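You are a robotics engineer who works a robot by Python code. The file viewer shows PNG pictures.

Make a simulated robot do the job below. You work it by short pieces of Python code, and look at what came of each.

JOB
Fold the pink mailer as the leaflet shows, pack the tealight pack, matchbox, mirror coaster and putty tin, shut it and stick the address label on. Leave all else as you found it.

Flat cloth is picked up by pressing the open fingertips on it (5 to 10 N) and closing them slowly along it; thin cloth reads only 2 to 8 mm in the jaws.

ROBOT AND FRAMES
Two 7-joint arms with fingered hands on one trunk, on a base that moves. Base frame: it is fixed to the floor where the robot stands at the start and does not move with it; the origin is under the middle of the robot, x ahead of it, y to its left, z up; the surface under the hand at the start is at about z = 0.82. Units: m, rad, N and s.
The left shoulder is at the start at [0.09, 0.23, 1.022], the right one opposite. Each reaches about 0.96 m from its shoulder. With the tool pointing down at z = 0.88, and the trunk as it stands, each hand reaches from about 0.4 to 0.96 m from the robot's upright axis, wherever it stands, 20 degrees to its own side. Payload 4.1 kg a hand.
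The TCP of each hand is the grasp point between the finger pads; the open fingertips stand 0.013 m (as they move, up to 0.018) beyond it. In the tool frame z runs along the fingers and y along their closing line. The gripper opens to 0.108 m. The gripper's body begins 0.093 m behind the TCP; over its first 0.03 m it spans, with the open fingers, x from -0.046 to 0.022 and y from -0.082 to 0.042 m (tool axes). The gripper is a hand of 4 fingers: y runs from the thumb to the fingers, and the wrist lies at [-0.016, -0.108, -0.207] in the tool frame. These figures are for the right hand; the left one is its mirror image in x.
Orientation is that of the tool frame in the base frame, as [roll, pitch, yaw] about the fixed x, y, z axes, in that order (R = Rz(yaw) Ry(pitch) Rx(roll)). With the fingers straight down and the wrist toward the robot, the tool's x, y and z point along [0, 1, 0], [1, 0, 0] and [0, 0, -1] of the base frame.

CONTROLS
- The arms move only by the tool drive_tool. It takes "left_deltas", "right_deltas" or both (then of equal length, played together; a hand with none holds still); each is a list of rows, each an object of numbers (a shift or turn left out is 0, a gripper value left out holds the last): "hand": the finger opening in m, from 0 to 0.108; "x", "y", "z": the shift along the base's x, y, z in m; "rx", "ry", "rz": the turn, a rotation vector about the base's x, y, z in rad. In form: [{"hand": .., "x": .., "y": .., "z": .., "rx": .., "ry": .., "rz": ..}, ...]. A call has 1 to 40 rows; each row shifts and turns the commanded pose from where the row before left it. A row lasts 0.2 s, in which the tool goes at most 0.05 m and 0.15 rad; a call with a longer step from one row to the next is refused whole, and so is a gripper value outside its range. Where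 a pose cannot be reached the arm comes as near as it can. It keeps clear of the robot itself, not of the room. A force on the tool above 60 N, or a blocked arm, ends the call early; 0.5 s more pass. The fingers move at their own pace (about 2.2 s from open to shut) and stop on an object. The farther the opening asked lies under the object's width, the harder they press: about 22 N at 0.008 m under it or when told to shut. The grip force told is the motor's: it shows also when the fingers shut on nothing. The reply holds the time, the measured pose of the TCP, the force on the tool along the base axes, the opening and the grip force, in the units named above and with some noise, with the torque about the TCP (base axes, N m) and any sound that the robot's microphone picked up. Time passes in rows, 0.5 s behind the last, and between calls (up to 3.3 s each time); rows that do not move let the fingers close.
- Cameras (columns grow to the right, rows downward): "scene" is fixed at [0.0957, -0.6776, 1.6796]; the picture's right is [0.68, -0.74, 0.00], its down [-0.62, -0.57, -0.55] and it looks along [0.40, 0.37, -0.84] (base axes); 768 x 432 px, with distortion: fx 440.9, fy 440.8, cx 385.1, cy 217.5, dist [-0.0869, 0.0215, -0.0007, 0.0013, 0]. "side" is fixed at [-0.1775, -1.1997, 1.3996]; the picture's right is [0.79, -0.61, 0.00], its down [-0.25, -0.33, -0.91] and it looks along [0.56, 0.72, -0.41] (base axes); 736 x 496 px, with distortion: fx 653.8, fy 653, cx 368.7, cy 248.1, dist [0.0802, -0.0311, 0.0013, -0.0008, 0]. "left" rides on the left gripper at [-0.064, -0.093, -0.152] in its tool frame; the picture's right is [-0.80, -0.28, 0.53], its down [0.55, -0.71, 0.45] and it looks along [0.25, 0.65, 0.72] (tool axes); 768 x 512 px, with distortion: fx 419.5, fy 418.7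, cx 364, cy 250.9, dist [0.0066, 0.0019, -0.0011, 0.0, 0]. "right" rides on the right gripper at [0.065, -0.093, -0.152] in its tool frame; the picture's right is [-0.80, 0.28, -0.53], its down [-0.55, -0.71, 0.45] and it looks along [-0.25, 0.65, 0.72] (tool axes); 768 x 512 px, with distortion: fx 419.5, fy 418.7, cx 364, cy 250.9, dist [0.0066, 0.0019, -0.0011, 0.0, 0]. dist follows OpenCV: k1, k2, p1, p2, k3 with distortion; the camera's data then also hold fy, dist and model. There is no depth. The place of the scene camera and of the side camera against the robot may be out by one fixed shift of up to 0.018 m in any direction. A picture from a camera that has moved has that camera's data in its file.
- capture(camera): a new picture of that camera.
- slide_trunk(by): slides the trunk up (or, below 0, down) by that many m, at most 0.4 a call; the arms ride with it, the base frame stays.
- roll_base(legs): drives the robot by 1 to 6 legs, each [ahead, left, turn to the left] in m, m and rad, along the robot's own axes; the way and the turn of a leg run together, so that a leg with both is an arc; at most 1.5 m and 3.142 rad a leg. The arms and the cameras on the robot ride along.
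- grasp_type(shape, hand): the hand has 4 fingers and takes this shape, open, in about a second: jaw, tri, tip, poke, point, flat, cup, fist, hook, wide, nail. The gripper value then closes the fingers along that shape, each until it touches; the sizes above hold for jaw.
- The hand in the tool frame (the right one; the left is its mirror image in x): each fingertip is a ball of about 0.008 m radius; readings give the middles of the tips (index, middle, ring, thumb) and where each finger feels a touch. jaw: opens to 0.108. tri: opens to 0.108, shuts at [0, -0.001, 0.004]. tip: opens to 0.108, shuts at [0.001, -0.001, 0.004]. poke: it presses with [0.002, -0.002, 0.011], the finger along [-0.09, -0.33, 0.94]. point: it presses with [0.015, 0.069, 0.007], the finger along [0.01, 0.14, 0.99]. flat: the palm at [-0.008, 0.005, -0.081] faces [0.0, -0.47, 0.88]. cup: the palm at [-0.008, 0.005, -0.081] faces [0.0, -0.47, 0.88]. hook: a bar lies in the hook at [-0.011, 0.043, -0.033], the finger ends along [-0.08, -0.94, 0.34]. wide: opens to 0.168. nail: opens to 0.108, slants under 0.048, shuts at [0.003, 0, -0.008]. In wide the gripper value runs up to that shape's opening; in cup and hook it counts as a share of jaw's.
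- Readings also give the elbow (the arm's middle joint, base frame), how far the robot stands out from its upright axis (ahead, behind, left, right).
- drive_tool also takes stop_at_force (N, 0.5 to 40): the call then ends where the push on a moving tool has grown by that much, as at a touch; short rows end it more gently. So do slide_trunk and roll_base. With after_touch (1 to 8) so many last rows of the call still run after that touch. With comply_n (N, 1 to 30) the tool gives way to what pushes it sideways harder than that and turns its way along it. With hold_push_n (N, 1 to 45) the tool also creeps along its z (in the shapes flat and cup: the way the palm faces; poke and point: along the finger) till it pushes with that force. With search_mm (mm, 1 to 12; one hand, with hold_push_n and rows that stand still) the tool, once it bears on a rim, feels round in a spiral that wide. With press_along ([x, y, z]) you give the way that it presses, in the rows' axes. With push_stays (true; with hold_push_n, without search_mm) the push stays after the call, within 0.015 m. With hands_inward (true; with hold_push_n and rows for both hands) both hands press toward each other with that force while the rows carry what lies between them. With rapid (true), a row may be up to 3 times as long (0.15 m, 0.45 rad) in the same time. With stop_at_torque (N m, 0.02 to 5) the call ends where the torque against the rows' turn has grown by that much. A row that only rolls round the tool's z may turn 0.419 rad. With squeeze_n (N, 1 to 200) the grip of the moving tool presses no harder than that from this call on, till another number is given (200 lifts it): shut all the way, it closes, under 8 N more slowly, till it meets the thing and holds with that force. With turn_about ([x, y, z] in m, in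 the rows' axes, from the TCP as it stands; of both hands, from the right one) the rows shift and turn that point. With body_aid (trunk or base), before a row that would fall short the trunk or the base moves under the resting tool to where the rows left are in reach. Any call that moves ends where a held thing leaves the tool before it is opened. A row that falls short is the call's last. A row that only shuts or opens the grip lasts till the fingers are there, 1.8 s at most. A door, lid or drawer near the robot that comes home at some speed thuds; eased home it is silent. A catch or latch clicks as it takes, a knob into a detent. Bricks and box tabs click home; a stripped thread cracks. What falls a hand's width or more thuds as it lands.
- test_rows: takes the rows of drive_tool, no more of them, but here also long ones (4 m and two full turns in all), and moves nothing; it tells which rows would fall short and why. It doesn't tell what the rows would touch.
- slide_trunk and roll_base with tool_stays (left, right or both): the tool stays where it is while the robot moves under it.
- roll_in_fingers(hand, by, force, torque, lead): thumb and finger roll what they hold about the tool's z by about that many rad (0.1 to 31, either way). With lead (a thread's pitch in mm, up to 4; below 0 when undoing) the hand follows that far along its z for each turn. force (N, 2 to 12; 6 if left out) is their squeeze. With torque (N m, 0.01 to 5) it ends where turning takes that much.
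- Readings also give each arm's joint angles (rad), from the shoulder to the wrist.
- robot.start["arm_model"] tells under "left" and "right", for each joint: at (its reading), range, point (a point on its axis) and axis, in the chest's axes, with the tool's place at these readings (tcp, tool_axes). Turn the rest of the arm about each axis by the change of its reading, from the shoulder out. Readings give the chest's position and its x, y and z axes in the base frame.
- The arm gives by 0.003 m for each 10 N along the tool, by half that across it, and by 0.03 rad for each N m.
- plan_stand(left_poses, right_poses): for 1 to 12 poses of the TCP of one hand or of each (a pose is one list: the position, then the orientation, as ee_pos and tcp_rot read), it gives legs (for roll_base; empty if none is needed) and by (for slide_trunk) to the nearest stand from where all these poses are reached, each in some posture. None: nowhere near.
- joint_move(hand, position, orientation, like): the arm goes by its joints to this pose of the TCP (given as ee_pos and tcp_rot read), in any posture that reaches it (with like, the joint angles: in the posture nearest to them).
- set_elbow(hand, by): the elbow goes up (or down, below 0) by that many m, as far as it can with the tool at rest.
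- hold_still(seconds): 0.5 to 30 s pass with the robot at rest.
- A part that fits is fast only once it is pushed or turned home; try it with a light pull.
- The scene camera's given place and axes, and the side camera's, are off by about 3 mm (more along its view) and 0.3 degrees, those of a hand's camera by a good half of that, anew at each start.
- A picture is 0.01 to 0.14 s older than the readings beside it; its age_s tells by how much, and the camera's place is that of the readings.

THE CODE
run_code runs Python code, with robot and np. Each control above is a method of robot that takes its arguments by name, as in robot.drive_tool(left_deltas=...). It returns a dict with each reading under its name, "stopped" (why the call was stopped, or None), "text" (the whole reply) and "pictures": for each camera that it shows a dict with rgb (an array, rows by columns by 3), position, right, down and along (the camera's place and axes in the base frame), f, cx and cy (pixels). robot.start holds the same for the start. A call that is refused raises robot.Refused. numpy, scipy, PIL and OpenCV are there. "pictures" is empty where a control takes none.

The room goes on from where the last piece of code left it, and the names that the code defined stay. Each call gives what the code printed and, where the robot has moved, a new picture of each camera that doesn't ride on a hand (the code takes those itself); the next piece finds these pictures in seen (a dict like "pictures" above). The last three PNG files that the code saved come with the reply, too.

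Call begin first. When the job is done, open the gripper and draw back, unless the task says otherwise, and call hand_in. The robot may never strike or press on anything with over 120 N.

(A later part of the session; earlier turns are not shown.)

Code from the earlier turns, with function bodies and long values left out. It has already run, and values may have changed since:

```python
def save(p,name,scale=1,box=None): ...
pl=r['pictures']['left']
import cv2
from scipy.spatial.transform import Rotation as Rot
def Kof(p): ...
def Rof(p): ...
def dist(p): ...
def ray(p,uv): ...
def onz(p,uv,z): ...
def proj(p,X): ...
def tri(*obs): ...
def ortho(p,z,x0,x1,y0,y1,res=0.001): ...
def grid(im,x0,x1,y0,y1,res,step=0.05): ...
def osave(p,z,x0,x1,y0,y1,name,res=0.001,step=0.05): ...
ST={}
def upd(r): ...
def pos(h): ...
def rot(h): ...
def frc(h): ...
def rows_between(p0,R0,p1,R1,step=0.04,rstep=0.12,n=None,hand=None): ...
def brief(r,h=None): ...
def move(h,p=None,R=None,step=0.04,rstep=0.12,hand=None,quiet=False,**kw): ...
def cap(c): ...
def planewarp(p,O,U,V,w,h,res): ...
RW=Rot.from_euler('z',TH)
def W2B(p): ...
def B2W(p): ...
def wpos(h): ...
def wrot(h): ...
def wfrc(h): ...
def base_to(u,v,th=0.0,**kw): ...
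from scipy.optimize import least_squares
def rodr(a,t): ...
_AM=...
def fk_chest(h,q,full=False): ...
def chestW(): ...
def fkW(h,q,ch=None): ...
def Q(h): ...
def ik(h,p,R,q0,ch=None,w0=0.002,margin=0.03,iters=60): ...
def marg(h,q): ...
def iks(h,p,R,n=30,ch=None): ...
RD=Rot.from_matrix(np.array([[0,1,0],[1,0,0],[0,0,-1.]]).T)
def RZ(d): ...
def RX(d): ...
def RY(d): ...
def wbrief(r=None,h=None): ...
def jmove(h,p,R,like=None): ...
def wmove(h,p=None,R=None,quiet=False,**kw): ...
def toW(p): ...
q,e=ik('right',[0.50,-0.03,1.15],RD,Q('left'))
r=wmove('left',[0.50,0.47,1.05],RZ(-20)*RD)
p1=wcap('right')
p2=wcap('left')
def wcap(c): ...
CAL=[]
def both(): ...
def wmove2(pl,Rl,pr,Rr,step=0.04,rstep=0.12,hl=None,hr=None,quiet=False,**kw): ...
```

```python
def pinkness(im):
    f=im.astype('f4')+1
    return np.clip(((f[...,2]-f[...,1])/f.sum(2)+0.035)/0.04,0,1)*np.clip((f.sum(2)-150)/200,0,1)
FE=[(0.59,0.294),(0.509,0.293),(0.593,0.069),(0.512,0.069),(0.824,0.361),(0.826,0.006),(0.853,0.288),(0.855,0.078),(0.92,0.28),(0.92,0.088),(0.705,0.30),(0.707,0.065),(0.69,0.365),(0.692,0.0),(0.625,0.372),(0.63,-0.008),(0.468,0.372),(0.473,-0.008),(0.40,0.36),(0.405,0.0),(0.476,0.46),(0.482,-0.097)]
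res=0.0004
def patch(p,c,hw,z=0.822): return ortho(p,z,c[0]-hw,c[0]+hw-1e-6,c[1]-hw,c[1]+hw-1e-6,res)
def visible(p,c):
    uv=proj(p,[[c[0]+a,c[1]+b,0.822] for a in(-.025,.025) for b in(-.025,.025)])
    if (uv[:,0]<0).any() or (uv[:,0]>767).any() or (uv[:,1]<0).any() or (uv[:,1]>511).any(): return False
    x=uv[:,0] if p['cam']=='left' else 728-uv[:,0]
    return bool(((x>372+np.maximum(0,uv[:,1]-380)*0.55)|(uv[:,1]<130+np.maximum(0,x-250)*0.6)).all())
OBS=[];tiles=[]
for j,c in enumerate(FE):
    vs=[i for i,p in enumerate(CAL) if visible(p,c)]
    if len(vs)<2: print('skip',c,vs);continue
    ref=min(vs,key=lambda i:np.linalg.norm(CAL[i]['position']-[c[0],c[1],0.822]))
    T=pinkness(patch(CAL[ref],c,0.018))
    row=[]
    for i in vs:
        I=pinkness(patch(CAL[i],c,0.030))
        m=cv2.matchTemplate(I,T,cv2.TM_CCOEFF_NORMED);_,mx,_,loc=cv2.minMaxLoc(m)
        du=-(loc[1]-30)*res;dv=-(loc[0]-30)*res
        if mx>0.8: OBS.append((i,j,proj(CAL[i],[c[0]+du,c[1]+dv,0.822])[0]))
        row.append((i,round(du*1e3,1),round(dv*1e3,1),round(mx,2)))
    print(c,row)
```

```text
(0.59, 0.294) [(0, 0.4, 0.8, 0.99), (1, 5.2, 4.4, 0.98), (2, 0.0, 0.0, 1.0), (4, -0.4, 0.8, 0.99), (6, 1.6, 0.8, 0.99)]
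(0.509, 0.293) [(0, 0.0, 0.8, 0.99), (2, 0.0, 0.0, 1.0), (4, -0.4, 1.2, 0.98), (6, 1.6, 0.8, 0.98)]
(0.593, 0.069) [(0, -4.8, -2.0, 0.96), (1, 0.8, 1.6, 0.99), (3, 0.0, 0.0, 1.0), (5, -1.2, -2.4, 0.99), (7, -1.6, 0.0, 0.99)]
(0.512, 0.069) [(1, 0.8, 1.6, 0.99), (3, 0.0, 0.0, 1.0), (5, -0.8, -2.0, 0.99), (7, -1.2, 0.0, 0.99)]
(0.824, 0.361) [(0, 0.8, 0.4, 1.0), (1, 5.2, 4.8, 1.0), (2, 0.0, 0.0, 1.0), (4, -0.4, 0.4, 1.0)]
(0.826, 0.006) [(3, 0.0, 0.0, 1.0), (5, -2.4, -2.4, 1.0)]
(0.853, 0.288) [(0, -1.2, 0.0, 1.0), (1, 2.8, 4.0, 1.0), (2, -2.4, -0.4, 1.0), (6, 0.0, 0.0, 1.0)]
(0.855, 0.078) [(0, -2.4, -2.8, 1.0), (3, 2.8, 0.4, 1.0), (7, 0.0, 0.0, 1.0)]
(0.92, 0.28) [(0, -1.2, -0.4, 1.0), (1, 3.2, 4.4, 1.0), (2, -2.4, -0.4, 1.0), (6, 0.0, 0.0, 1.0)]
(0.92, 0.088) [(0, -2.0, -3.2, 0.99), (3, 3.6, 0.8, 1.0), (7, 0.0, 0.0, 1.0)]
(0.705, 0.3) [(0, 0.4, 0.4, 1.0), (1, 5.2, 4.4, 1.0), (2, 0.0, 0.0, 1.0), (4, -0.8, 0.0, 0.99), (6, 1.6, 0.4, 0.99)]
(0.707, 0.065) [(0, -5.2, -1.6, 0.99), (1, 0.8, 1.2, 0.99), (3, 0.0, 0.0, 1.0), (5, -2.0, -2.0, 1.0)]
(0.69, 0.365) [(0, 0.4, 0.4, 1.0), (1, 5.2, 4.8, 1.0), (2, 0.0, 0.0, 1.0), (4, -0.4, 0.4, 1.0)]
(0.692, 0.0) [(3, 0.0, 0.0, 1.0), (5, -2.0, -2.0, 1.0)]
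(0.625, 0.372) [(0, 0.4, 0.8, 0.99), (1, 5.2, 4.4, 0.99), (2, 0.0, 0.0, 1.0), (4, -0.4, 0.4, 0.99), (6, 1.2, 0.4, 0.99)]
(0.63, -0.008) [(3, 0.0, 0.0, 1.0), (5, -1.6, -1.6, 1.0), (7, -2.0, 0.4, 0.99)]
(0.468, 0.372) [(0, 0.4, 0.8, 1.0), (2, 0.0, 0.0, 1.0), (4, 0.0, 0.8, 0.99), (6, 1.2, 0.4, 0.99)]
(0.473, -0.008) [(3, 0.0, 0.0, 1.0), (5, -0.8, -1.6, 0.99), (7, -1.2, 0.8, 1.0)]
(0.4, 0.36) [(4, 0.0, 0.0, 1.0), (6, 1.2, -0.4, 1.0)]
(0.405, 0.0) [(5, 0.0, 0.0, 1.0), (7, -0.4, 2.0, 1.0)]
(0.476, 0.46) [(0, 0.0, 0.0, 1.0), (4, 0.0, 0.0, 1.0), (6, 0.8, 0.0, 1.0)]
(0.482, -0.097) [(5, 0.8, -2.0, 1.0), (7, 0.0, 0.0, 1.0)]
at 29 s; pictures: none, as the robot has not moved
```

```python
CORR={'left':np.zeros(6),'right':np.zeros(6)}
def corr(p,x):
    q=dict(p);R=Rof(p)
    q['position']=np.array(p['position'])+R.T@x[:3]
    R2=Rot.from_rotvec(x[3:6]).as_matrix().T@R
    q['right'],q['down'],q['along']=R2
    return q
def ba(zfix=None):
    nf=len(FE)
    def f(x):
        out=[]
        ps=[corr(corr(p,x[0:6] if p['cam']=='left' else x[6:12]),x[13+2*nf+6*i:19+2*nf+6*i]) for i,p in enumerate(CAL[:8])]
        for i,j,uv in OBS:
            out+=list((proj(ps[i],[x[13+2*j],x[14+2*j],x[12]])[0]-uv)/0.4)
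        for k in(0,6): out+=list(x[k:k+3]/0.002)+list(x[k+3:k+6]/0.003)
        for i in range(8): 
            y=x[13+2*nf+6*i:19+2*nf+6*i];out+=list(y[:3]/0.0005)+list(y[3:]/0.001)
        if zfix: out.append((x[12]-zfix)/0.0003)
        return np.array(out)
    x0=np.r_[np.zeros(12),0.822,np.array(FE).ravel(),np.zeros(48)]
    s=least_squares(f,x0,x_scale=0.001)
    print('rms',np.sqrt(np.mean(s.fun**2)),'L',s.x[:6],'R',s.x[6:12],'z',s.x[12])
    return s.x
xb=ba()
r=wmove2([0.42,0.36,1.10],RD,[0.56,0.12,1.02],RD)
ims=[]
for sh in('poke','point','nail'):
    r=upd(robot.grasp_type(shape=sh,hand='right'))
    print(sh,ST['right_fingertips'],ST['right_grip_width'])
    a=wcap('left');b=wcap('right');ims.append(np.hstack([a['rgb'],b['rgb']]))
save(np.vstack(ims),'a.png')
```

```text
rms 0.41004531732017235 L [-0.0002 -0.0004  0.0009  0.0001  0.0016 -0.0024] R [ 0.      0.0025 -0.0026 -0.0015 -0.0005 -0.0002] z 0.8231027102081854
L p [0.4219 0.3603 1.1019] y [ 1.   -0.01  0.  ] z [ 0.  0. -1.] F [-0.7 -0.  -0.1] w 0.1077 gf 0.1 q [ 1.89  1.18 -0.94  1.92 -1.52  1.77 -1.98]
R p [0.5619 0.1186 1.0182] y [ 1. -0. -0.] z [-0.  0. -1.] F [-0.6 -0.3  0.7] w 0.1076 gf 0.1 q [ 1.63  0.92 -0.88  1.68 -1.88  1.72 -2.1 ]
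poke [[-0.0039, 0.0396, 0.0066], [-0.0095, -0.0039, -0.0479], [-0.0268, -0.0083, -0.0532], [0.0089, 0.0289, -0.0134]] 0.0001
point [[0.0152, 0.0696, -0.0007], [-0.0099, -0.0084, -0.0579], [-0.0272, -0.0116, -0.064], [0.0117, 0.036, -0.0285]] 0.0001
nail [[0.0, 0.062, 0.0031], [-0.0099, -0.0043, -0.0516], [-0.0271, -0.0073, -0.0607], [-0.0067, -0.0551, 0.0026]] 0.1004
at 35 s; pictures: scene, side, a.png
```

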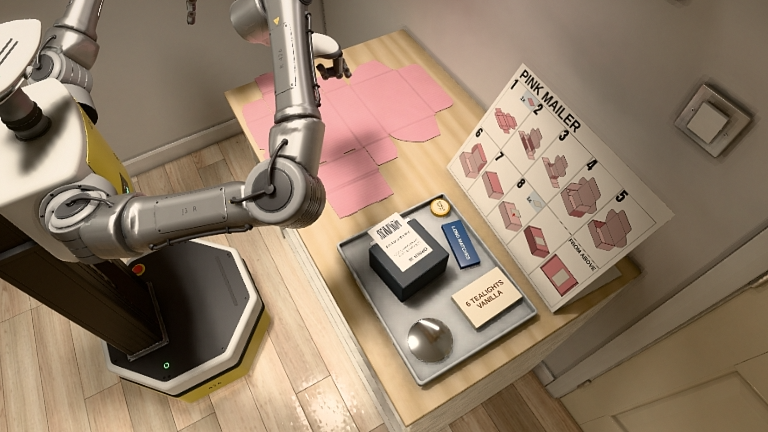

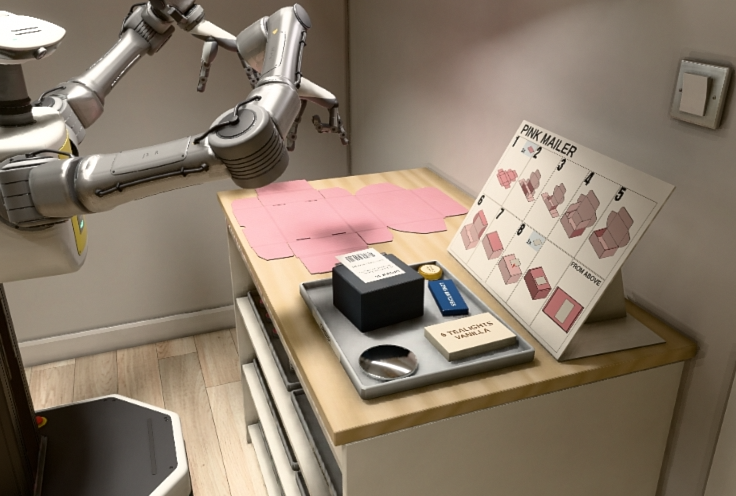

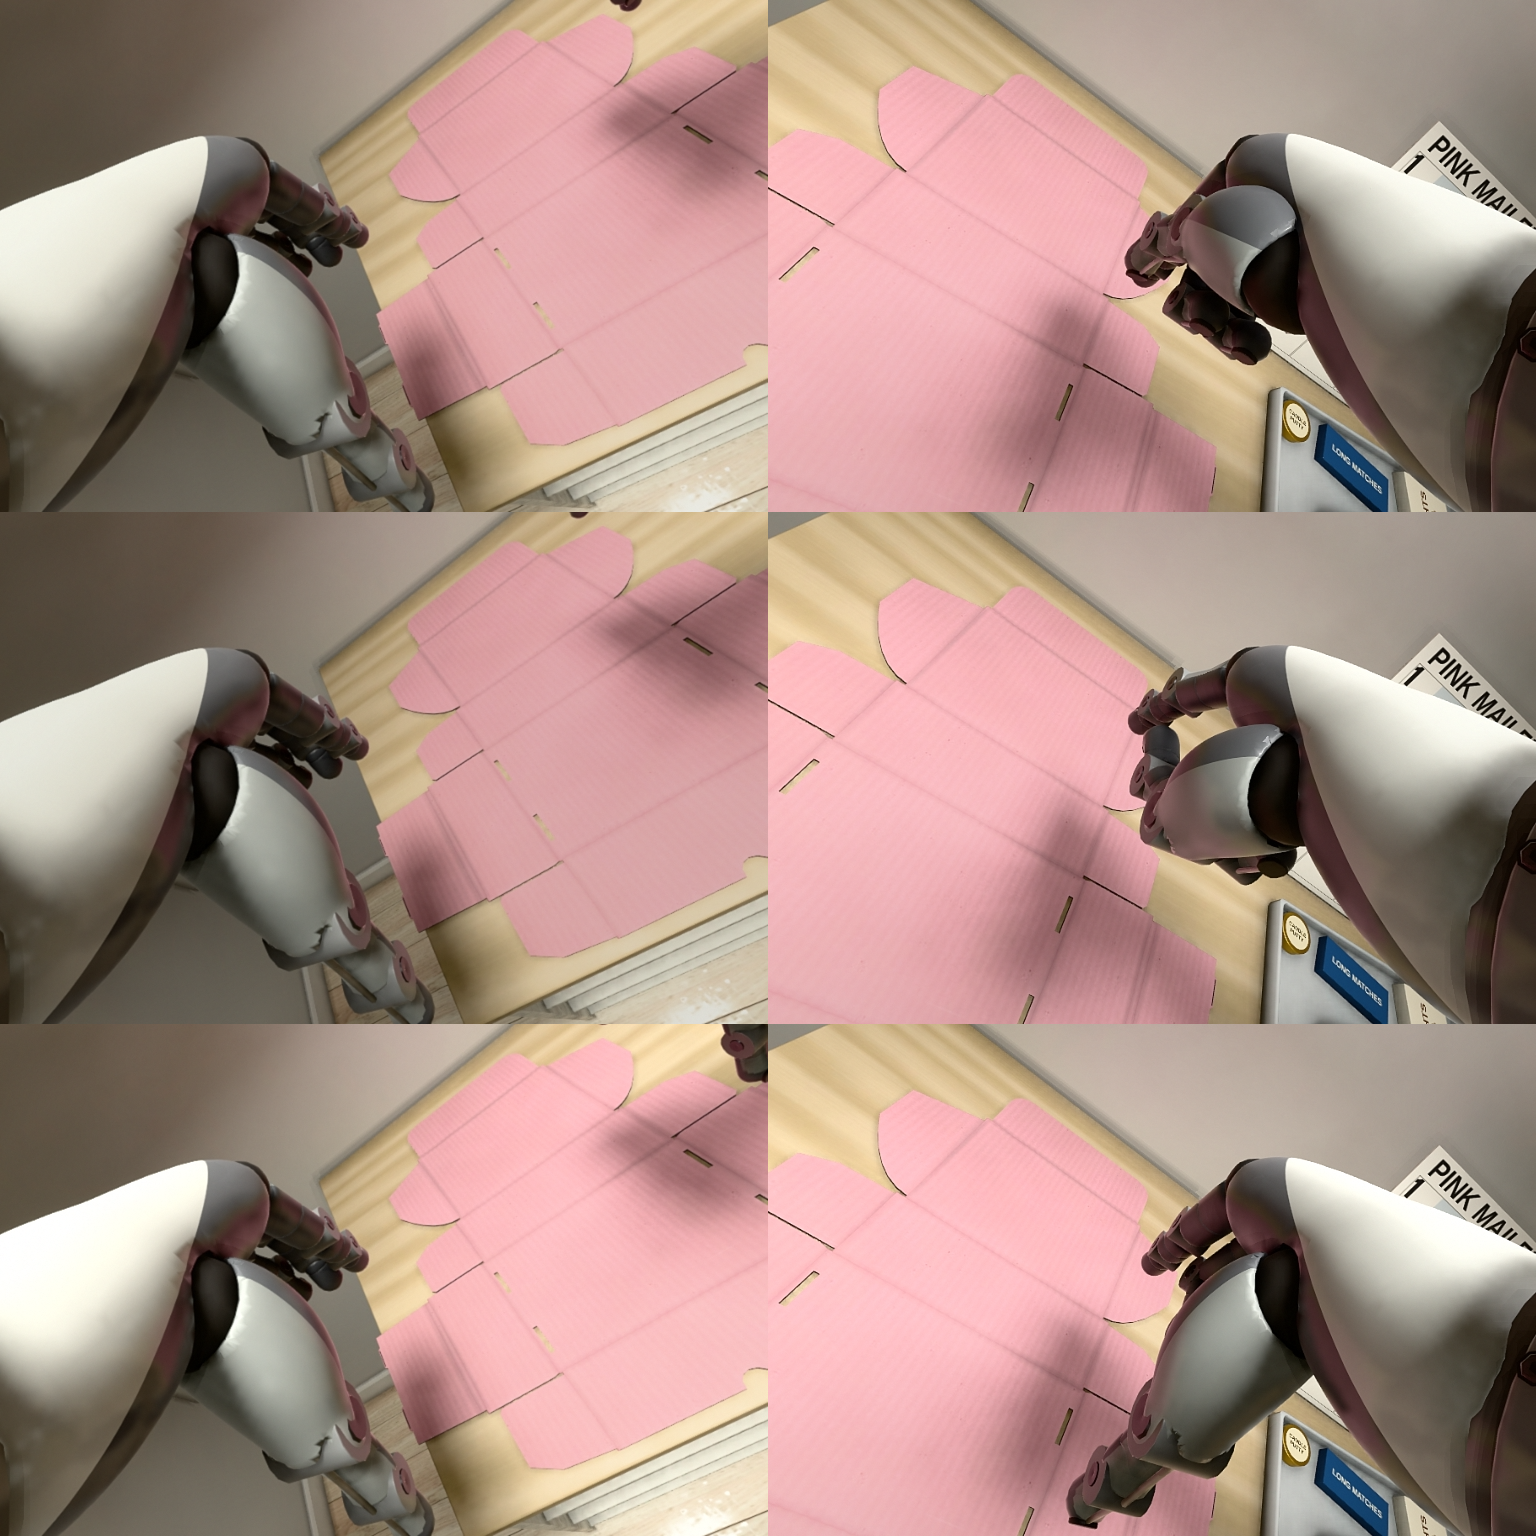

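```python
CORR={'left':xb[:6],'right':xb[6:12]}
_wcap0=wcap
def wcap(c):
    p=toW(cap(c))
    if c in('left','right'):
        p['tp']=wpos(c);p['tR']=wrot(c).as_matrix();p['cam']=c
    return corr(p,CORR[c]) if c in CORR else p
def hold(s=0.5): return upd(robot.hold_still(seconds=s))
def grip(h,w,n=1,**kw):
    r=upd(robot.drive_tool(**{h+'_deltas':[{'hand':float(w)}]*n},**kw));return r
def shape(h,s,wait=1.0):
    r=upd(robot.grasp_type(shape=s,hand=h))
    if wait: r=hold(wait)
    return r
r=wmove2([0.40,0.38,1.06],RD,[0.52,0.17,0.90],RD)
ims=[]
for w in(0.1,0.046,0.02,0.0):
    grip('right',w);hold(1)
    print(w,ST['right_fingertips'],ST['right_grip_width'])
    a=wcap('left');b=wcap('right');ims.append(np.hstack([a['rgb'],b['rgb']]))
save(np.vstack(ims[:2]),'a.png');save(np.vstack(ims[2:]),'b.png')
```

```text
L p [0.3998 0.3804 1.0597] y [ 1. -0. -0.] z [-0.  0. -1.] F [-0.3 -0.9 -0.1] w 0.1077 gf 0.1 q [ 1.81  1.27 -0.92  2.08 -1.52  1.73 -1.92]
R p [0.5193 0.1697 0.8995] y [ 1. -0.  0.] z [ 0. -0. -1.] F [-0.3 -0.4  0.3] w 0.1001 gf 0.0 q [ 1.52  0.82 -0.99  1.9  -2.03  1.69 -1.82]
0.1 [[0.0003, 0.0577, 0.0031], [-0.0097, -0.0045, -0.0507], [-0.0265, -0.0081, -0.0596], [-0.007, -0.0569, 0.0035]] 0.0997
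0.046 [[0.0005, 0.0313, -0.0078], [-0.0096, -0.0046, -0.051], [-0.0268, -0.0083, -0.0595], [-0.0017, -0.0312, -0.0088]] 0.0476
0.02 [[0.0021, 0.0187, -0.0083], [-0.0096, -0.0046, -0.051], [-0.0268, -0.0083, -0.0595], [0.0018, -0.0174, -0.0091]] 0.0208
0.0 [[0.004, 0.0057, -0.0076], [-0.0091, -0.0042, -0.0623], [-0.0268, -0.0064, -0.0699], [0.0023, -0.0038, -0.0089]] 0.0004
at 47 s; pictures: scene, side, a.png, b.png
```

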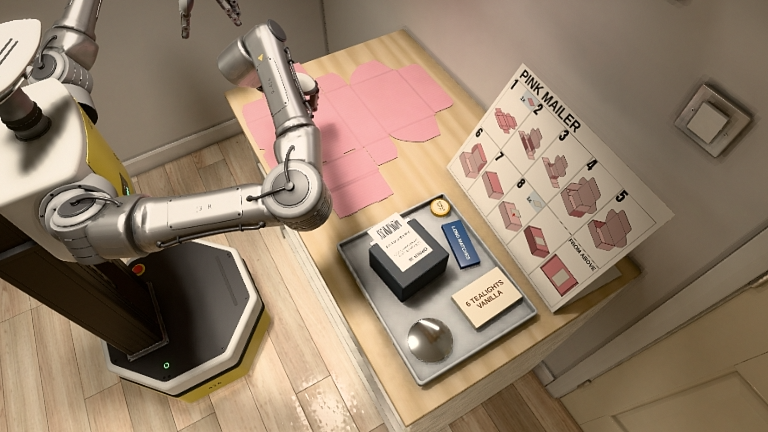

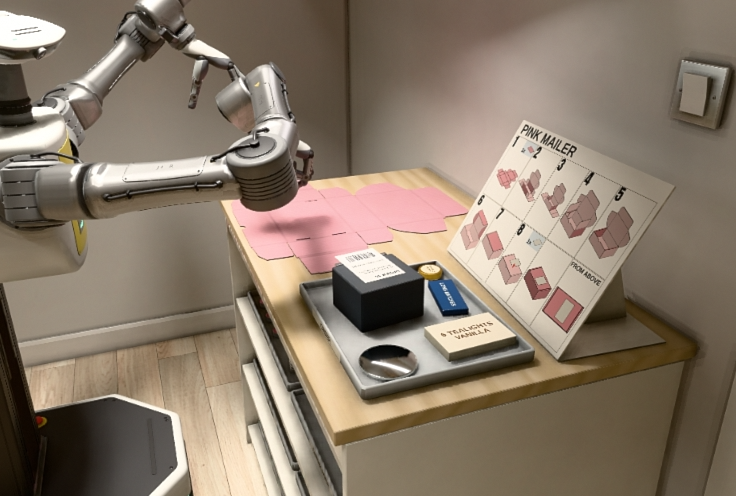

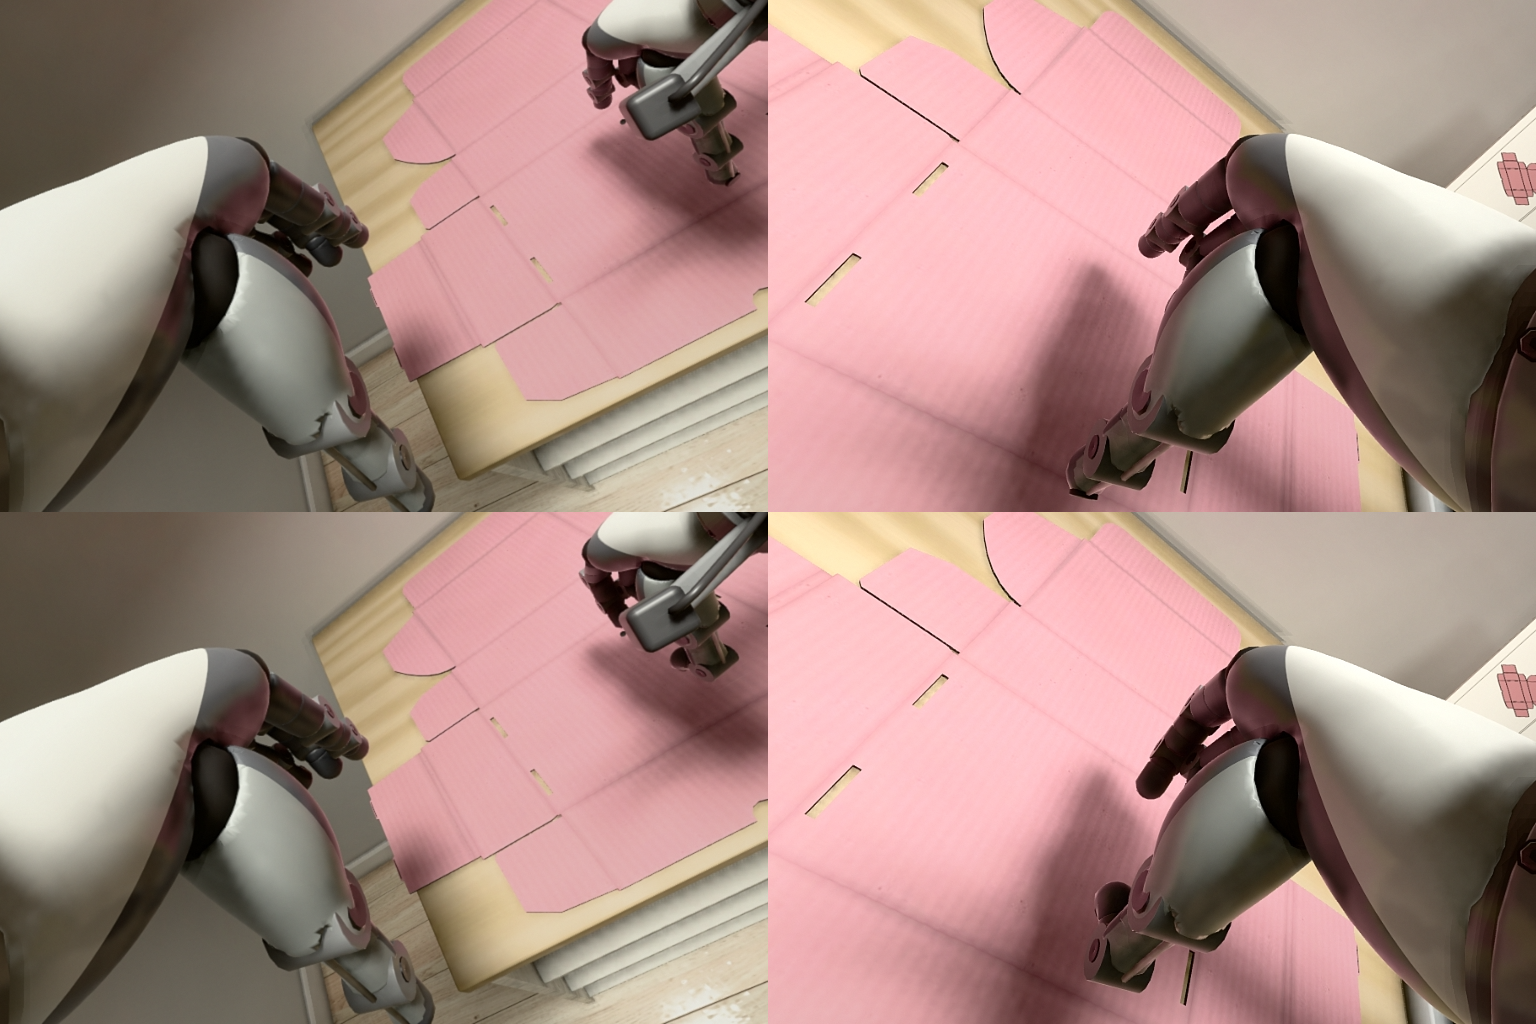

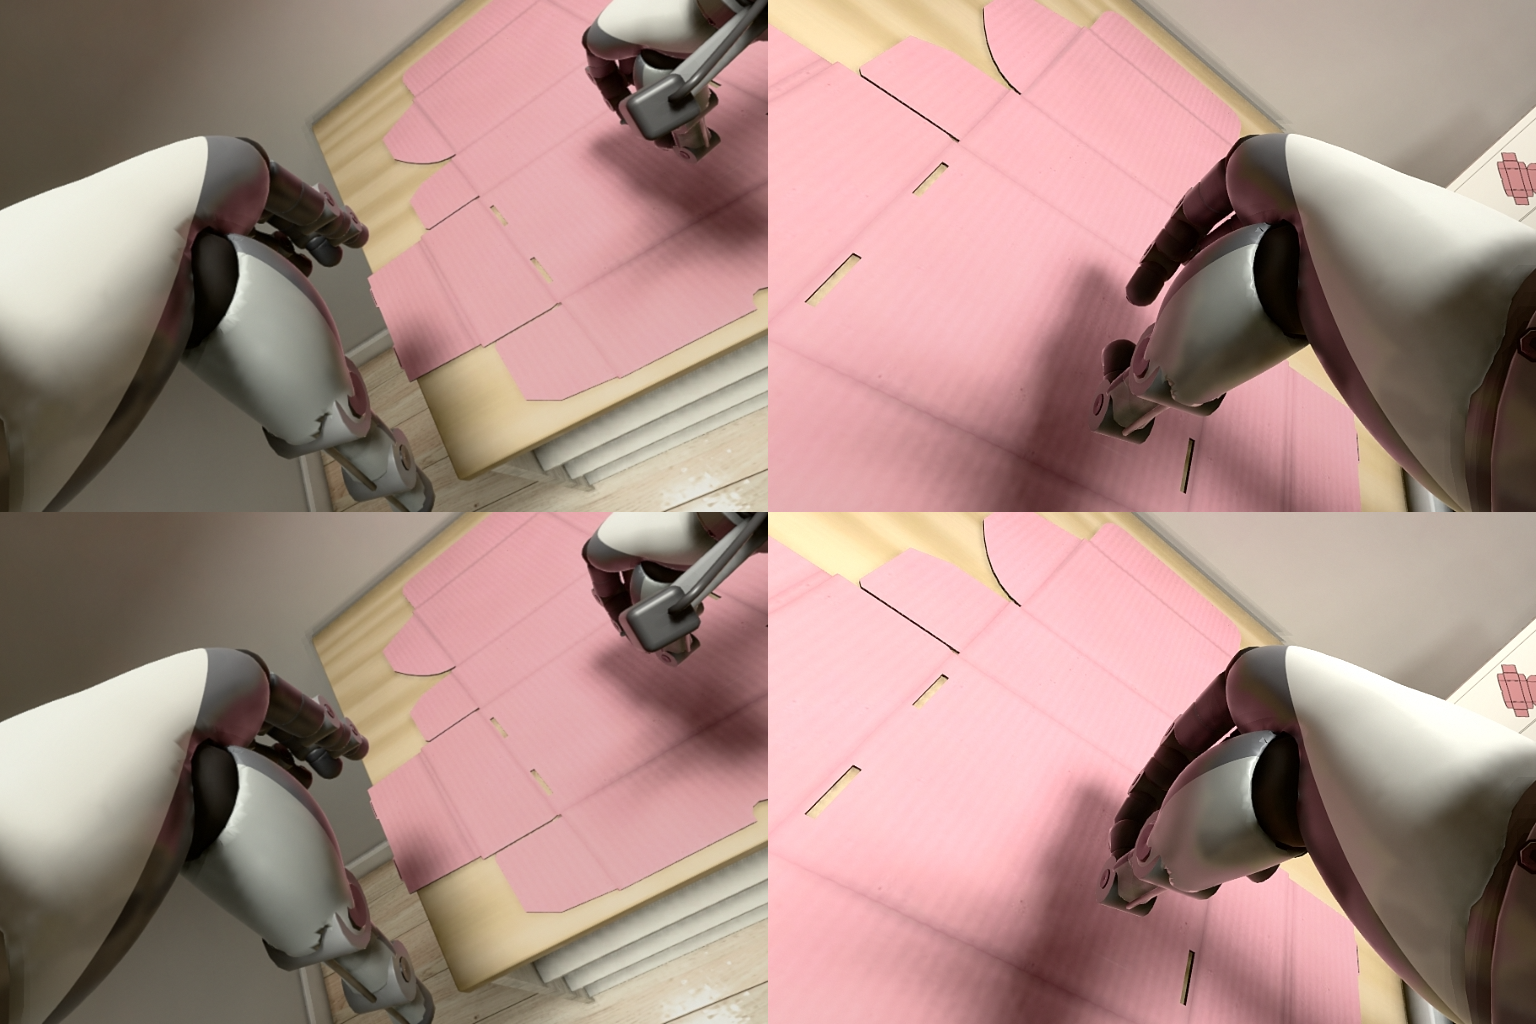

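```python
def ikc(h,p,R,q0,ch=None,iters=40):
    # IK with a pull of the null space toward mid-range
    c,Rc=ch or chestW();rg=_AM[h]['rg'];q,e=ik(h,p,R,q0,ch)
    if e>1e-3: return q,e
    for it in range(iters):
        pp,RR,pts,axs=fk_chest(h,q,True)
        J=np.vstack([np.cross(axs,pp-pts).T,0.3*axs.T])
        n=np.linalg.svd(J)[2][-1]
        g=1/(q-rg[:,0]+.05)**2-1/(rg[:,1]-q+.05)**2
        s=np.clip(0.05*n@g,-0.1,0.1)
        if abs(s)<0.003:break
        q2,e2=ik(h,p,R,q+s*n,ch)
        if e2>1e-3:break
        q,e=q2,e2
    return q,e
qB=np.array([1.11,1.,-0.81,2.15,1.25,-1.28,0.55])
for bu,cz in((-0.055,0.993),(-0.12,0.993),(-0.055,1.2),(-0.12,1.15)):
    ch=(np.array([bu,0.19,cz]),np.eye(3));print('---',bu,cz)
    q=qB
    for p,yaw,pit in(([0.5,0.17,0.84],45,0),([0.5,0.17,0.84],90,0),([0.5,0.17,0.84],120,0),([0.5,0.17,0.84],0,0),([0.37,0.17,0.82],0,45),([0.37,0.17,0.82],0,70),([0.55,-0.08,0.83],90,45),([0.55,0.05,0.9],90,70),([0.75,0.05,0.9],120,30)):
        R=RZ(yaw)*RY(-pit)*RD
        q,e=ikc('right',p,R,qB,ch)
        print(p,yaw,pit,'OK ' if e<1e-3 else 'NO ',q.round(2),'elb',fkW('right',q,ch)[2][3].round(2))
```

```text
--- -0.055 0.993
[0.5, 0.17, 0.84] 45 0 OK  [ 1.34  0.91 -1.17  2.25  1.08 -1.17  0.91] elb [ 0.36 -0.25  1.01]
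[0.5, 0.17, 0.84] 90 0 OK  [ 1.32  0.88 -1.03  2.01  1.74 -1.09 -0.21] elb [ 0.36 -0.24  1.  ]
[0.5, 0.17, 0.84] 120 0 OK  [ 1.38  0.78 -1.02  1.77  2.07 -1.33 -0.84] elb [ 0.38 -0.2   1.01]
[0.5, 0.17, 0.84] 0 0 OK  [ 1.72  0.82 -1.58  2.29  1.01 -1.42  1.93] elb [ 0.38 -0.18  1.12]
[0.37, 0.17, 0.82] 0 45 OK  [ 0.04 -0.06 -1.09  2.41 -1.11 -1.41  0.6 ] elb [0.04 0.   0.61]
[0.37, 0.17, 0.82] 0 70 NO  [-0.87 -0.37 -0.95  2.48  0.53 -0.01 -1.34] elb [-0.21  0.14  0.74]
[0.55, -0.08, 0.83] 90 45 OK  [ 0.6   0.87 -0.05  1.48  2.29 -1.5  -1.08] elb [ 0.23 -0.32  0.82]
[0.55, 0.05, 0.9] 90 70 OK  [ 0.57  0.5   0.13  1.65  2.25 -1.31 -0.94] elb [ 0.25 -0.21  0.74]
[0.75, 0.05, 0.9] 120 30 NO  [ 1.51  0.46 -0.11  0.31  1.65 -1.98 -1.53] elb [ 0.41 -0.09  1.04]
--- -0.12 0.993
[0.5, 0.17, 0.84] 45 0 OK  [ 1.36  0.87 -1.18  2.04  1.16 -1.1   0.75] elb [ 0.3  -0.23  1.01]
[0.5, 0.17, 0.84] 90 0 OK  [ 1.35  0.79 -1.01  1.75  1.79 -1.16 -0.38] elb [ 0.31 -0.21  1.  ]
[0.5, 0.17, 0.84] 120 0 OK  [ 1.43  0.68 -1.03  1.47  2.09 -1.43 -1.01] elb [ 0.33 -0.16  1.01]
[0.5, 0.17, 0.84] 0 0 OK  [ 1.65  0.79 -1.53  2.09  1.01 -1.38  1.76] elb [ 0.32 -0.18  1.09]
[0.37, 0.17, 0.82] 0 45 OK  [ 0.23  0.02 -0.96  2.32 -0.93 -1.46  0.7 ] elb [ 0.05 -0.03  0.62]
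[0.37, 0.17, 0.82] 0 70 OK  [ 0.17  0.25 -1.02  2.13 -1.41 -1.11  1.25] elb [ 0.03 -0.11  0.62]
[0.55, -0.08, 0.83] 90 45 OK  [ 0.81  0.82 -0.17  1.16  2.27 -1.58 -1.19] elb [ 0.23 -0.29  0.86]
[0.55, 0.05, 0.9] 90 70 OK  [ 0.73  0.47  0.11  1.35  2.23 -1.41 -1.04] elb [ 0.24 -0.19  0.77]
[0.75, 0.05, 0.9] 120 30 NO  [ 1.56  0.46 -0.16  0.23  1.65 -1.98 -1.58] elb [ 0.35 -0.08  1.06]
--- -0.055 1.2
[0.5, 0.17, 0.84] 45 0 OK  [ 0.91  0.74 -1.27  2.08  0.61 -1.05  0.82] elb [ 0.32 -0.24  1.05]
[0.5, 0.17, 0.84] 90 0 OK  [ 1.    0.74 -1.17  1.9   1.4  -0.93 -0.34] elb [ 0.34 -0.23  1.08]
[0.5, 0.17, 0.84] 120 0 OK  [ 1.1   0.65 -1.16  1.68  1.8  -1.17 -1.02] elb [ 0.37 -0.19  1.1 ]
[0.5, 0.17, 0.84] 0 0 OK  [ 1.11  0.63 -1.54  2.1   0.45 -1.52  1.82] elb [ 0.37 -0.18  1.09]
[0.37, 0.17, 0.82] 0 45 OK  [-0.1   0.29 -1.11  1.97 -1.32 -1.12  1.4 ] elb [-0.01 -0.13  0.83]
[0.37, 0.17, 0.82] 0 70 OK  [ 0.    0.36 -1.17  1.68 -1.82 -1.25  1.92] elb [ 0.03 -0.16  0.83]
[0.55, -0.08, 0.83] 90 45 OK  [ 0.55  0.73 -0.25  1.1   2.22 -1.56 -1.55] elb [ 0.23 -0.28  0.98]
[0.55, 0.05, 0.9] 90 70 OK  [ 0.48  0.43 -0.    1.23  2.28 -1.52 -1.43] elb [ 0.23 -0.19  0.91]
[0.75, 0.05, 0.9] 120 30 NO  [ 1.23  0.4  -0.3   0.46  1.7  -1.98 -1.69] elb [ 0.4  -0.1   1.13]
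--- -0.12 1.15
[0.5, 0.17, 0.84] 45 0 OK  [ 1.05  0.74 -1.22  1.95  0.83 -1.02  0.71] elb [ 0.28 -0.22  1.04]
[0.5, 0.17, 0.84] 90 0 OK  [ 1.12  0.7  -1.1   1.7   1.59 -1.02 -0.48] elb [ 0.3  -0.21  1.06]
[0.5, 0.17, 0.84] 120 0 OK  [ 1.22  0.59 -1.1   1.43  1.91 -1.31 -1.13] elb [ 0.32 -0.16  1.08]
[0.5, 0.17, 0.84] 0 0 OK  [ 1.25  0.66 -1.49  1.98  0.62 -1.42  1.72] elb [ 0.32 -0.18  1.09]
[0.37, 0.17, 0.82] 0 45 OK  [ 0.06  0.24 -1.03  2.02 -1.12 -1.17  1.22] elb [-0.01 -0.11  0.77]
[0.37, 0.17, 0.82] 0 70 OK  [ 0.11  0.35 -1.09  1.75 -1.68 -1.16  1.8 ] elb [ 0.01 -0.15  0.79]
[0.55, -0.08, 0.83] 90 45 OK  [ 0.79  0.69 -0.28  0.81  2.2  -1.65 -1.56] elb [ 0.24 -0.25  0.98]
[0.55, 0.05, 0.9] 90 70 OK  [ 0.68  0.42  0.03  1.01  2.25 -1.57 -1.41] elb [ 0.23 -0.17  0.91]
[0.75, 0.05, 0.9] 120 30 NO  [ 1.35  0.39 -0.17  0.32  1.56 -1.98 -1.73] elb [ 0.35 -0.09  1.13]
at 47 s; pictures: none, as the robot has not moved
```

```python
r=upd(robot.slide_trunk(by=0.2));print(ST['chest position'])
r=wmove2([0.45,0.50,1.20],RD,[0.45,-0.08,1.20],RD)
q,e=ikc('right',[0.50,-0.05,1.15],RZ(60)*RD,qB);print(q,e)
r=jmove('right',[0.50,-0.05,1.15],RZ(60)*RD,q)
q,e=ikc('left',[0.50,0.48,1.15],RZ(-60)*RD,qB);print(q,e)
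r=jmove('left',[0.50,0.48,1.15],RZ(-60)*RD,q)
```

```text
[0.0167, 0.2214, 1.1933]
L p [0.4491 0.4986 1.2006] y [ 1. -0. -0.] z [-0.  0. -1.] F [0. 0. 0.] w 0.1077 gf 0.0 q [ 1.52  1.57 -0.92  2.05 -1.58  1.46 -2.26]
R p [ 0.4514 -0.0763  1.2006] y [ 1. -0.  0.] z [ 0.  0. -1.] F [ 0.1 -0.1  0.3] w 0.0004 gf 22.1 q [ 1.34  1.57 -0.7   2.05 -1.61  1.52 -2.28]
[ 1.087   1.4275 -0.5905  2.0942  1.9001 -1.2454 -0.0625] 4.8270685088565525e-05
R p [ 0.4993 -0.0504  1.149 ] y [ 0.5   0.87 -0.  ] z [-0.  0. -1.] F [0.3 0.2 0.2] w 0.0004 gf 22.5 q [ 1.07  1.42 -0.56  2.1   1.89 -1.26 -0.05]
[ 1.125   1.4073 -0.6266  2.0898  1.8932 -1.2446 -0.0554] 0.0001751633779543335
L p [0.5013 0.4799 1.1499] y [ 0.5  -0.87 -0.  ] z [ 0.  0. -1.] F [ 0.6 -0.8  0.1] w 0.1077 gf 0.1 q [ 1.14  1.43 -0.64  2.09  1.91 -1.24 -0.06]
at 63 s; pictures: scene, side
```

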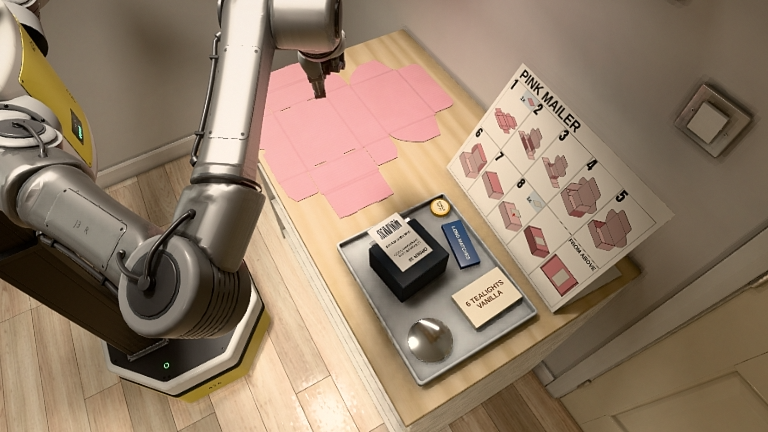

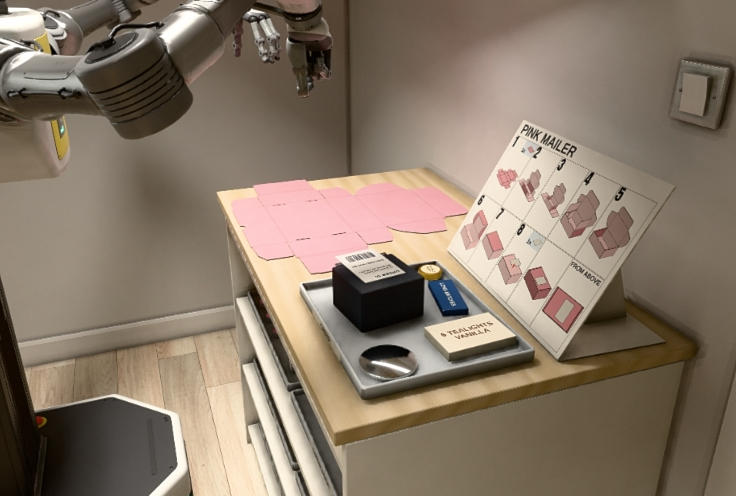

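```python
shape('left','fist',0.5)
grip('right',0.04)
r=wmove2([0.64,0.25,1.05],RZ(-90)*RY(-45)*RD,[0.53,0.11,1.0],RD)
def prof(name=None,res=0.0003):
    a=wcap('left');R=wrot('right').as_matrix();t=wpos('right')
    im=planewarp(a,t+R@np.array([0,0.11,-0.17]),-R[:,1],R[:,2],0.23,0.21,res).copy()
    for y in np.arange(-0.1,0.11,0.02):
        c=int((0.11-y)/res);cv2.line(im,(c,im.shape[0]-12),(c,im.shape[0]),(0,0,255),1);cv2.putText(im,'%d'%round(y*1e3),(c-10,im.shape[0]-15),0,0.4,(0,0,255),1)
    for z in np.arange(-0.16,0.03,0.02):
        c=int((z+0.17)/res);cv2.line(im,(0,c),(12,c),(0,0,255),1);cv2.putText(im,'%d'%round(z*1e3),(14,c+4),0,0.4,(0,0,255),1)
    for f in ST['right_fingertips']:
        uv=proj(a,t+R@np.array(f));o,d=ray(a,uv[0]);s=(R[:,0]@(t-o))/(R[:,0]@d);g=R.T@(o+s*d-t)
        cv2.circle(im,(int((0.11-g[1])/res),int((g[2]+0.17)/res)),int(0.008/res),(0,255,0),1)
    return im,a
hold(0.5)
i1,a=prof();save(a,'c.png')
grip('right',0.1);hold(0.5);i2,a=prof()
save(np.hstack([i1,i2]),'a.png')
```

```text
L p [0.6396 0.2505 1.0487] y [ 0.   -0.71  0.71] z [-0.   -0.71 -0.71] F [ 0.6  0.1 -0.5] w 0.0 gf 0.0 q [ 0.97  0.63 -0.47  1.4   2.16 -1.11 -1.  ]
R p [0.5312 0.1093 1.0001] y [1. 0. 0.] z [ 0. -0. -1.] F [-0.5  0.7 -0.1] w 0.0388 gf 0.0 q [ 1.14  0.87 -1.06  2.3   0.8  -1.7   1.52]
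at 72 s; pictures: scene, side, c.png, a.png
```

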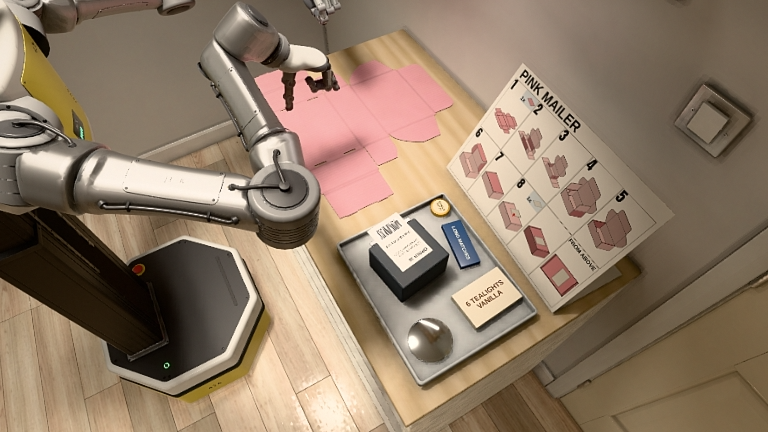

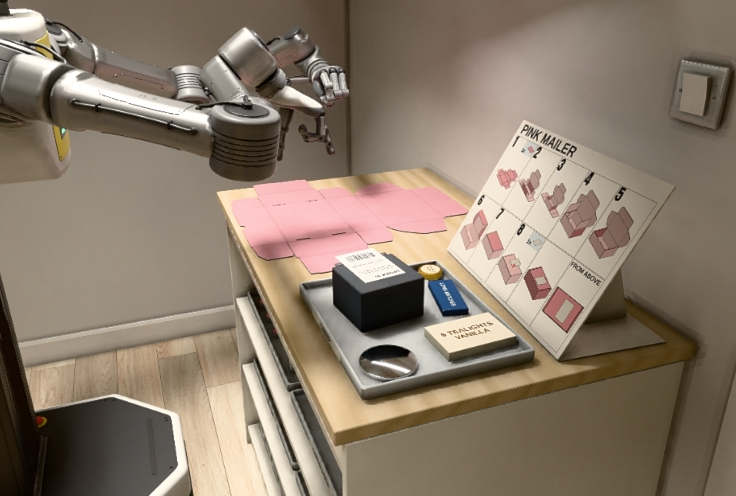

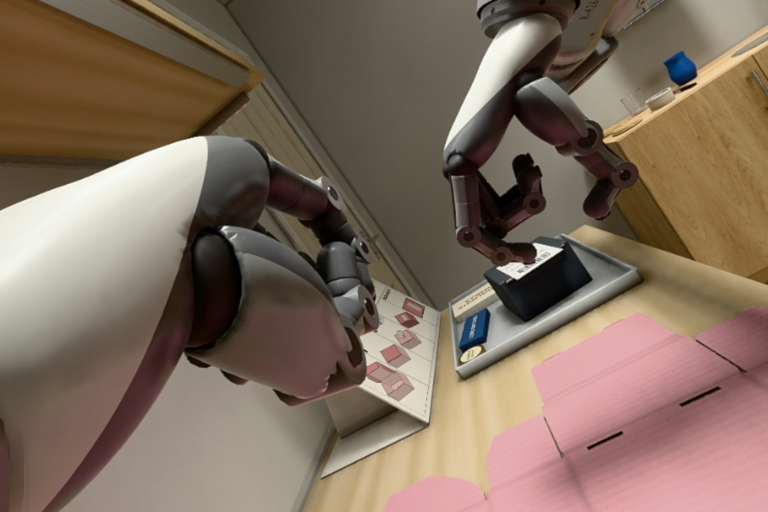

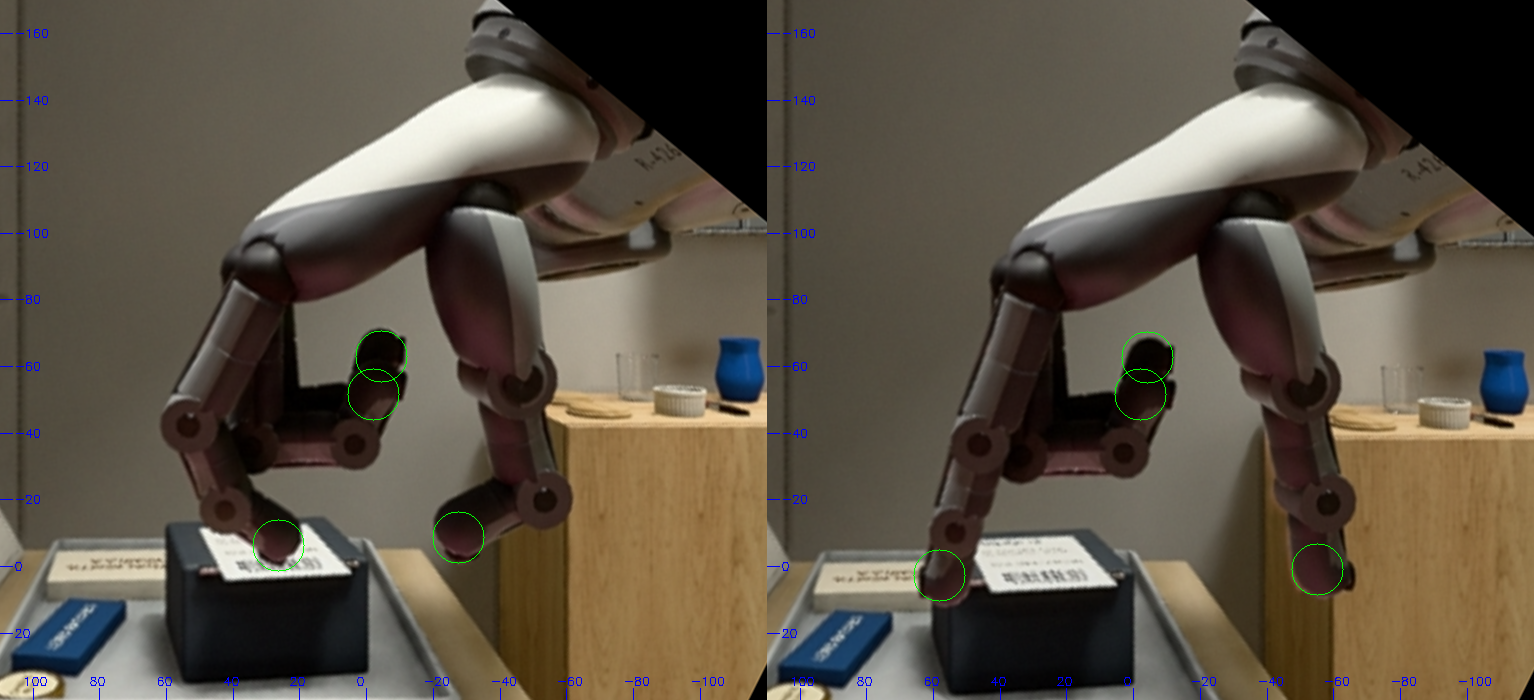

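```python
PR={}
def rec(n):
    im,a=prof(res=0.0005);PR[n]=im;cv2.putText(im,n,(60,20),0,0.7,(255,255,0),2);print(n,ST['right_fingertips'],ST['right_grip_width'])
for sh,ws in(('point',[None]),('poke',[None]),('jaw',[0.108,0.05,0.0]),('tip',[0.03,0.0]),('flat',[None]),('hook',[None]),('wide',[0.168])):
    shape('right',sh,1.5)
    for w in ws:
        if w is not None: grip('right',w);hold(0.8)
        rec(sh+str(w))
L=list(PR.values())
save(np.vstack([np.hstack(L[0:3]),np.hstack(L[3:6])]),'a.png')
save(np.vstack([np.hstack(L[6:8]),np.hstack(L[8:10])]),'b.png')
shape('right','nail',1.0);grip('right',0.04);hold(0.8)
wmove('right',[0.56,0.16,1.04],RZ(-15)*RD)
a=wcap('left');save(a,'c.png',2)
```

```text
pointNone [[0.0155, 0.0683, 0.0007], [-0.0117, -0.0079, -0.0613], [-0.0272, -0.01, -0.0681], [0.0116, 0.0355, -0.0292]] 0.0
pokeNone [[0.0024, -0.0004, 0.0029], [-0.0112, -0.004, -0.0502], [-0.0273, -0.0077, -0.0592], [0.0057, -0.0038, -0.0439]] 0.0
jaw0.108 [[0.0088, 0.0603, 0.0039], [-0.0113, 0.0626, 0.0047], [-0.0276, 0.0623, 0.0002], [-0.0065, -0.0613, 0.002]] 0.1046
jaw0.05 [[0.0092, 0.0337, 0.0047], [-0.0095, 0.0325, 0.0033], [-0.027, 0.033, 0.0007], [-0.003, -0.0338, 0.0032]] 0.0501
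jaw0.0 [[0.0095, 0.0043, 0.0052], [-0.0086, 0.0007, 0.0026], [-0.0271, 0.0044, -0.0004], [0.0018, -0.003, 0.0017]] 0.0
tip0.03 [[-0.0003, 0.0232, 0.0041], [-0.0095, -0.0038, -0.0512], [-0.028, -0.0073, -0.0591], [-0.0006, -0.0227, 0.0036]] 0.0293
tip0.0 [[0.0021, 0.0027, 0.005], [-0.0089, -0.0043, -0.0593], [-0.0269, -0.0067, -0.0679], [0.0003, -0.0074, 0.0031]] 0.0
flatNone [[0.0128, 0.1039, -0.0259], [-0.0129, 0.1136, -0.0212], [-0.0346, 0.1044, -0.0258], [0.0133, 0.053, -0.0308]] 0.0
hookNone [[0.0094, 0.0512, -0.0142], [-0.0113, 0.0402, -0.0107], [-0.0316, 0.0343, -0.0169], [0.0116, 0.0432, -0.0213]] 0.0401
wide0.168 [[0.0081, 0.0903, -0.019], [-0.0103, 0.0925, -0.0192], [-0.0282, 0.0914, -0.0227], [-0.0093, -0.0902, -0.0164]] 0.1674
R p [0.5592 0.1591 1.0377] y [ 0.97 -0.26  0.  ] z [-0. -0. -1.] F [-0.4 -0.   0.4] w 0.0406 gf 0.0 q [ 1.36  0.72 -1.17  2.13  0.91 -1.84  1.82]
at 110 s; pictures: scene, side, a.png, b.png, c.png
```

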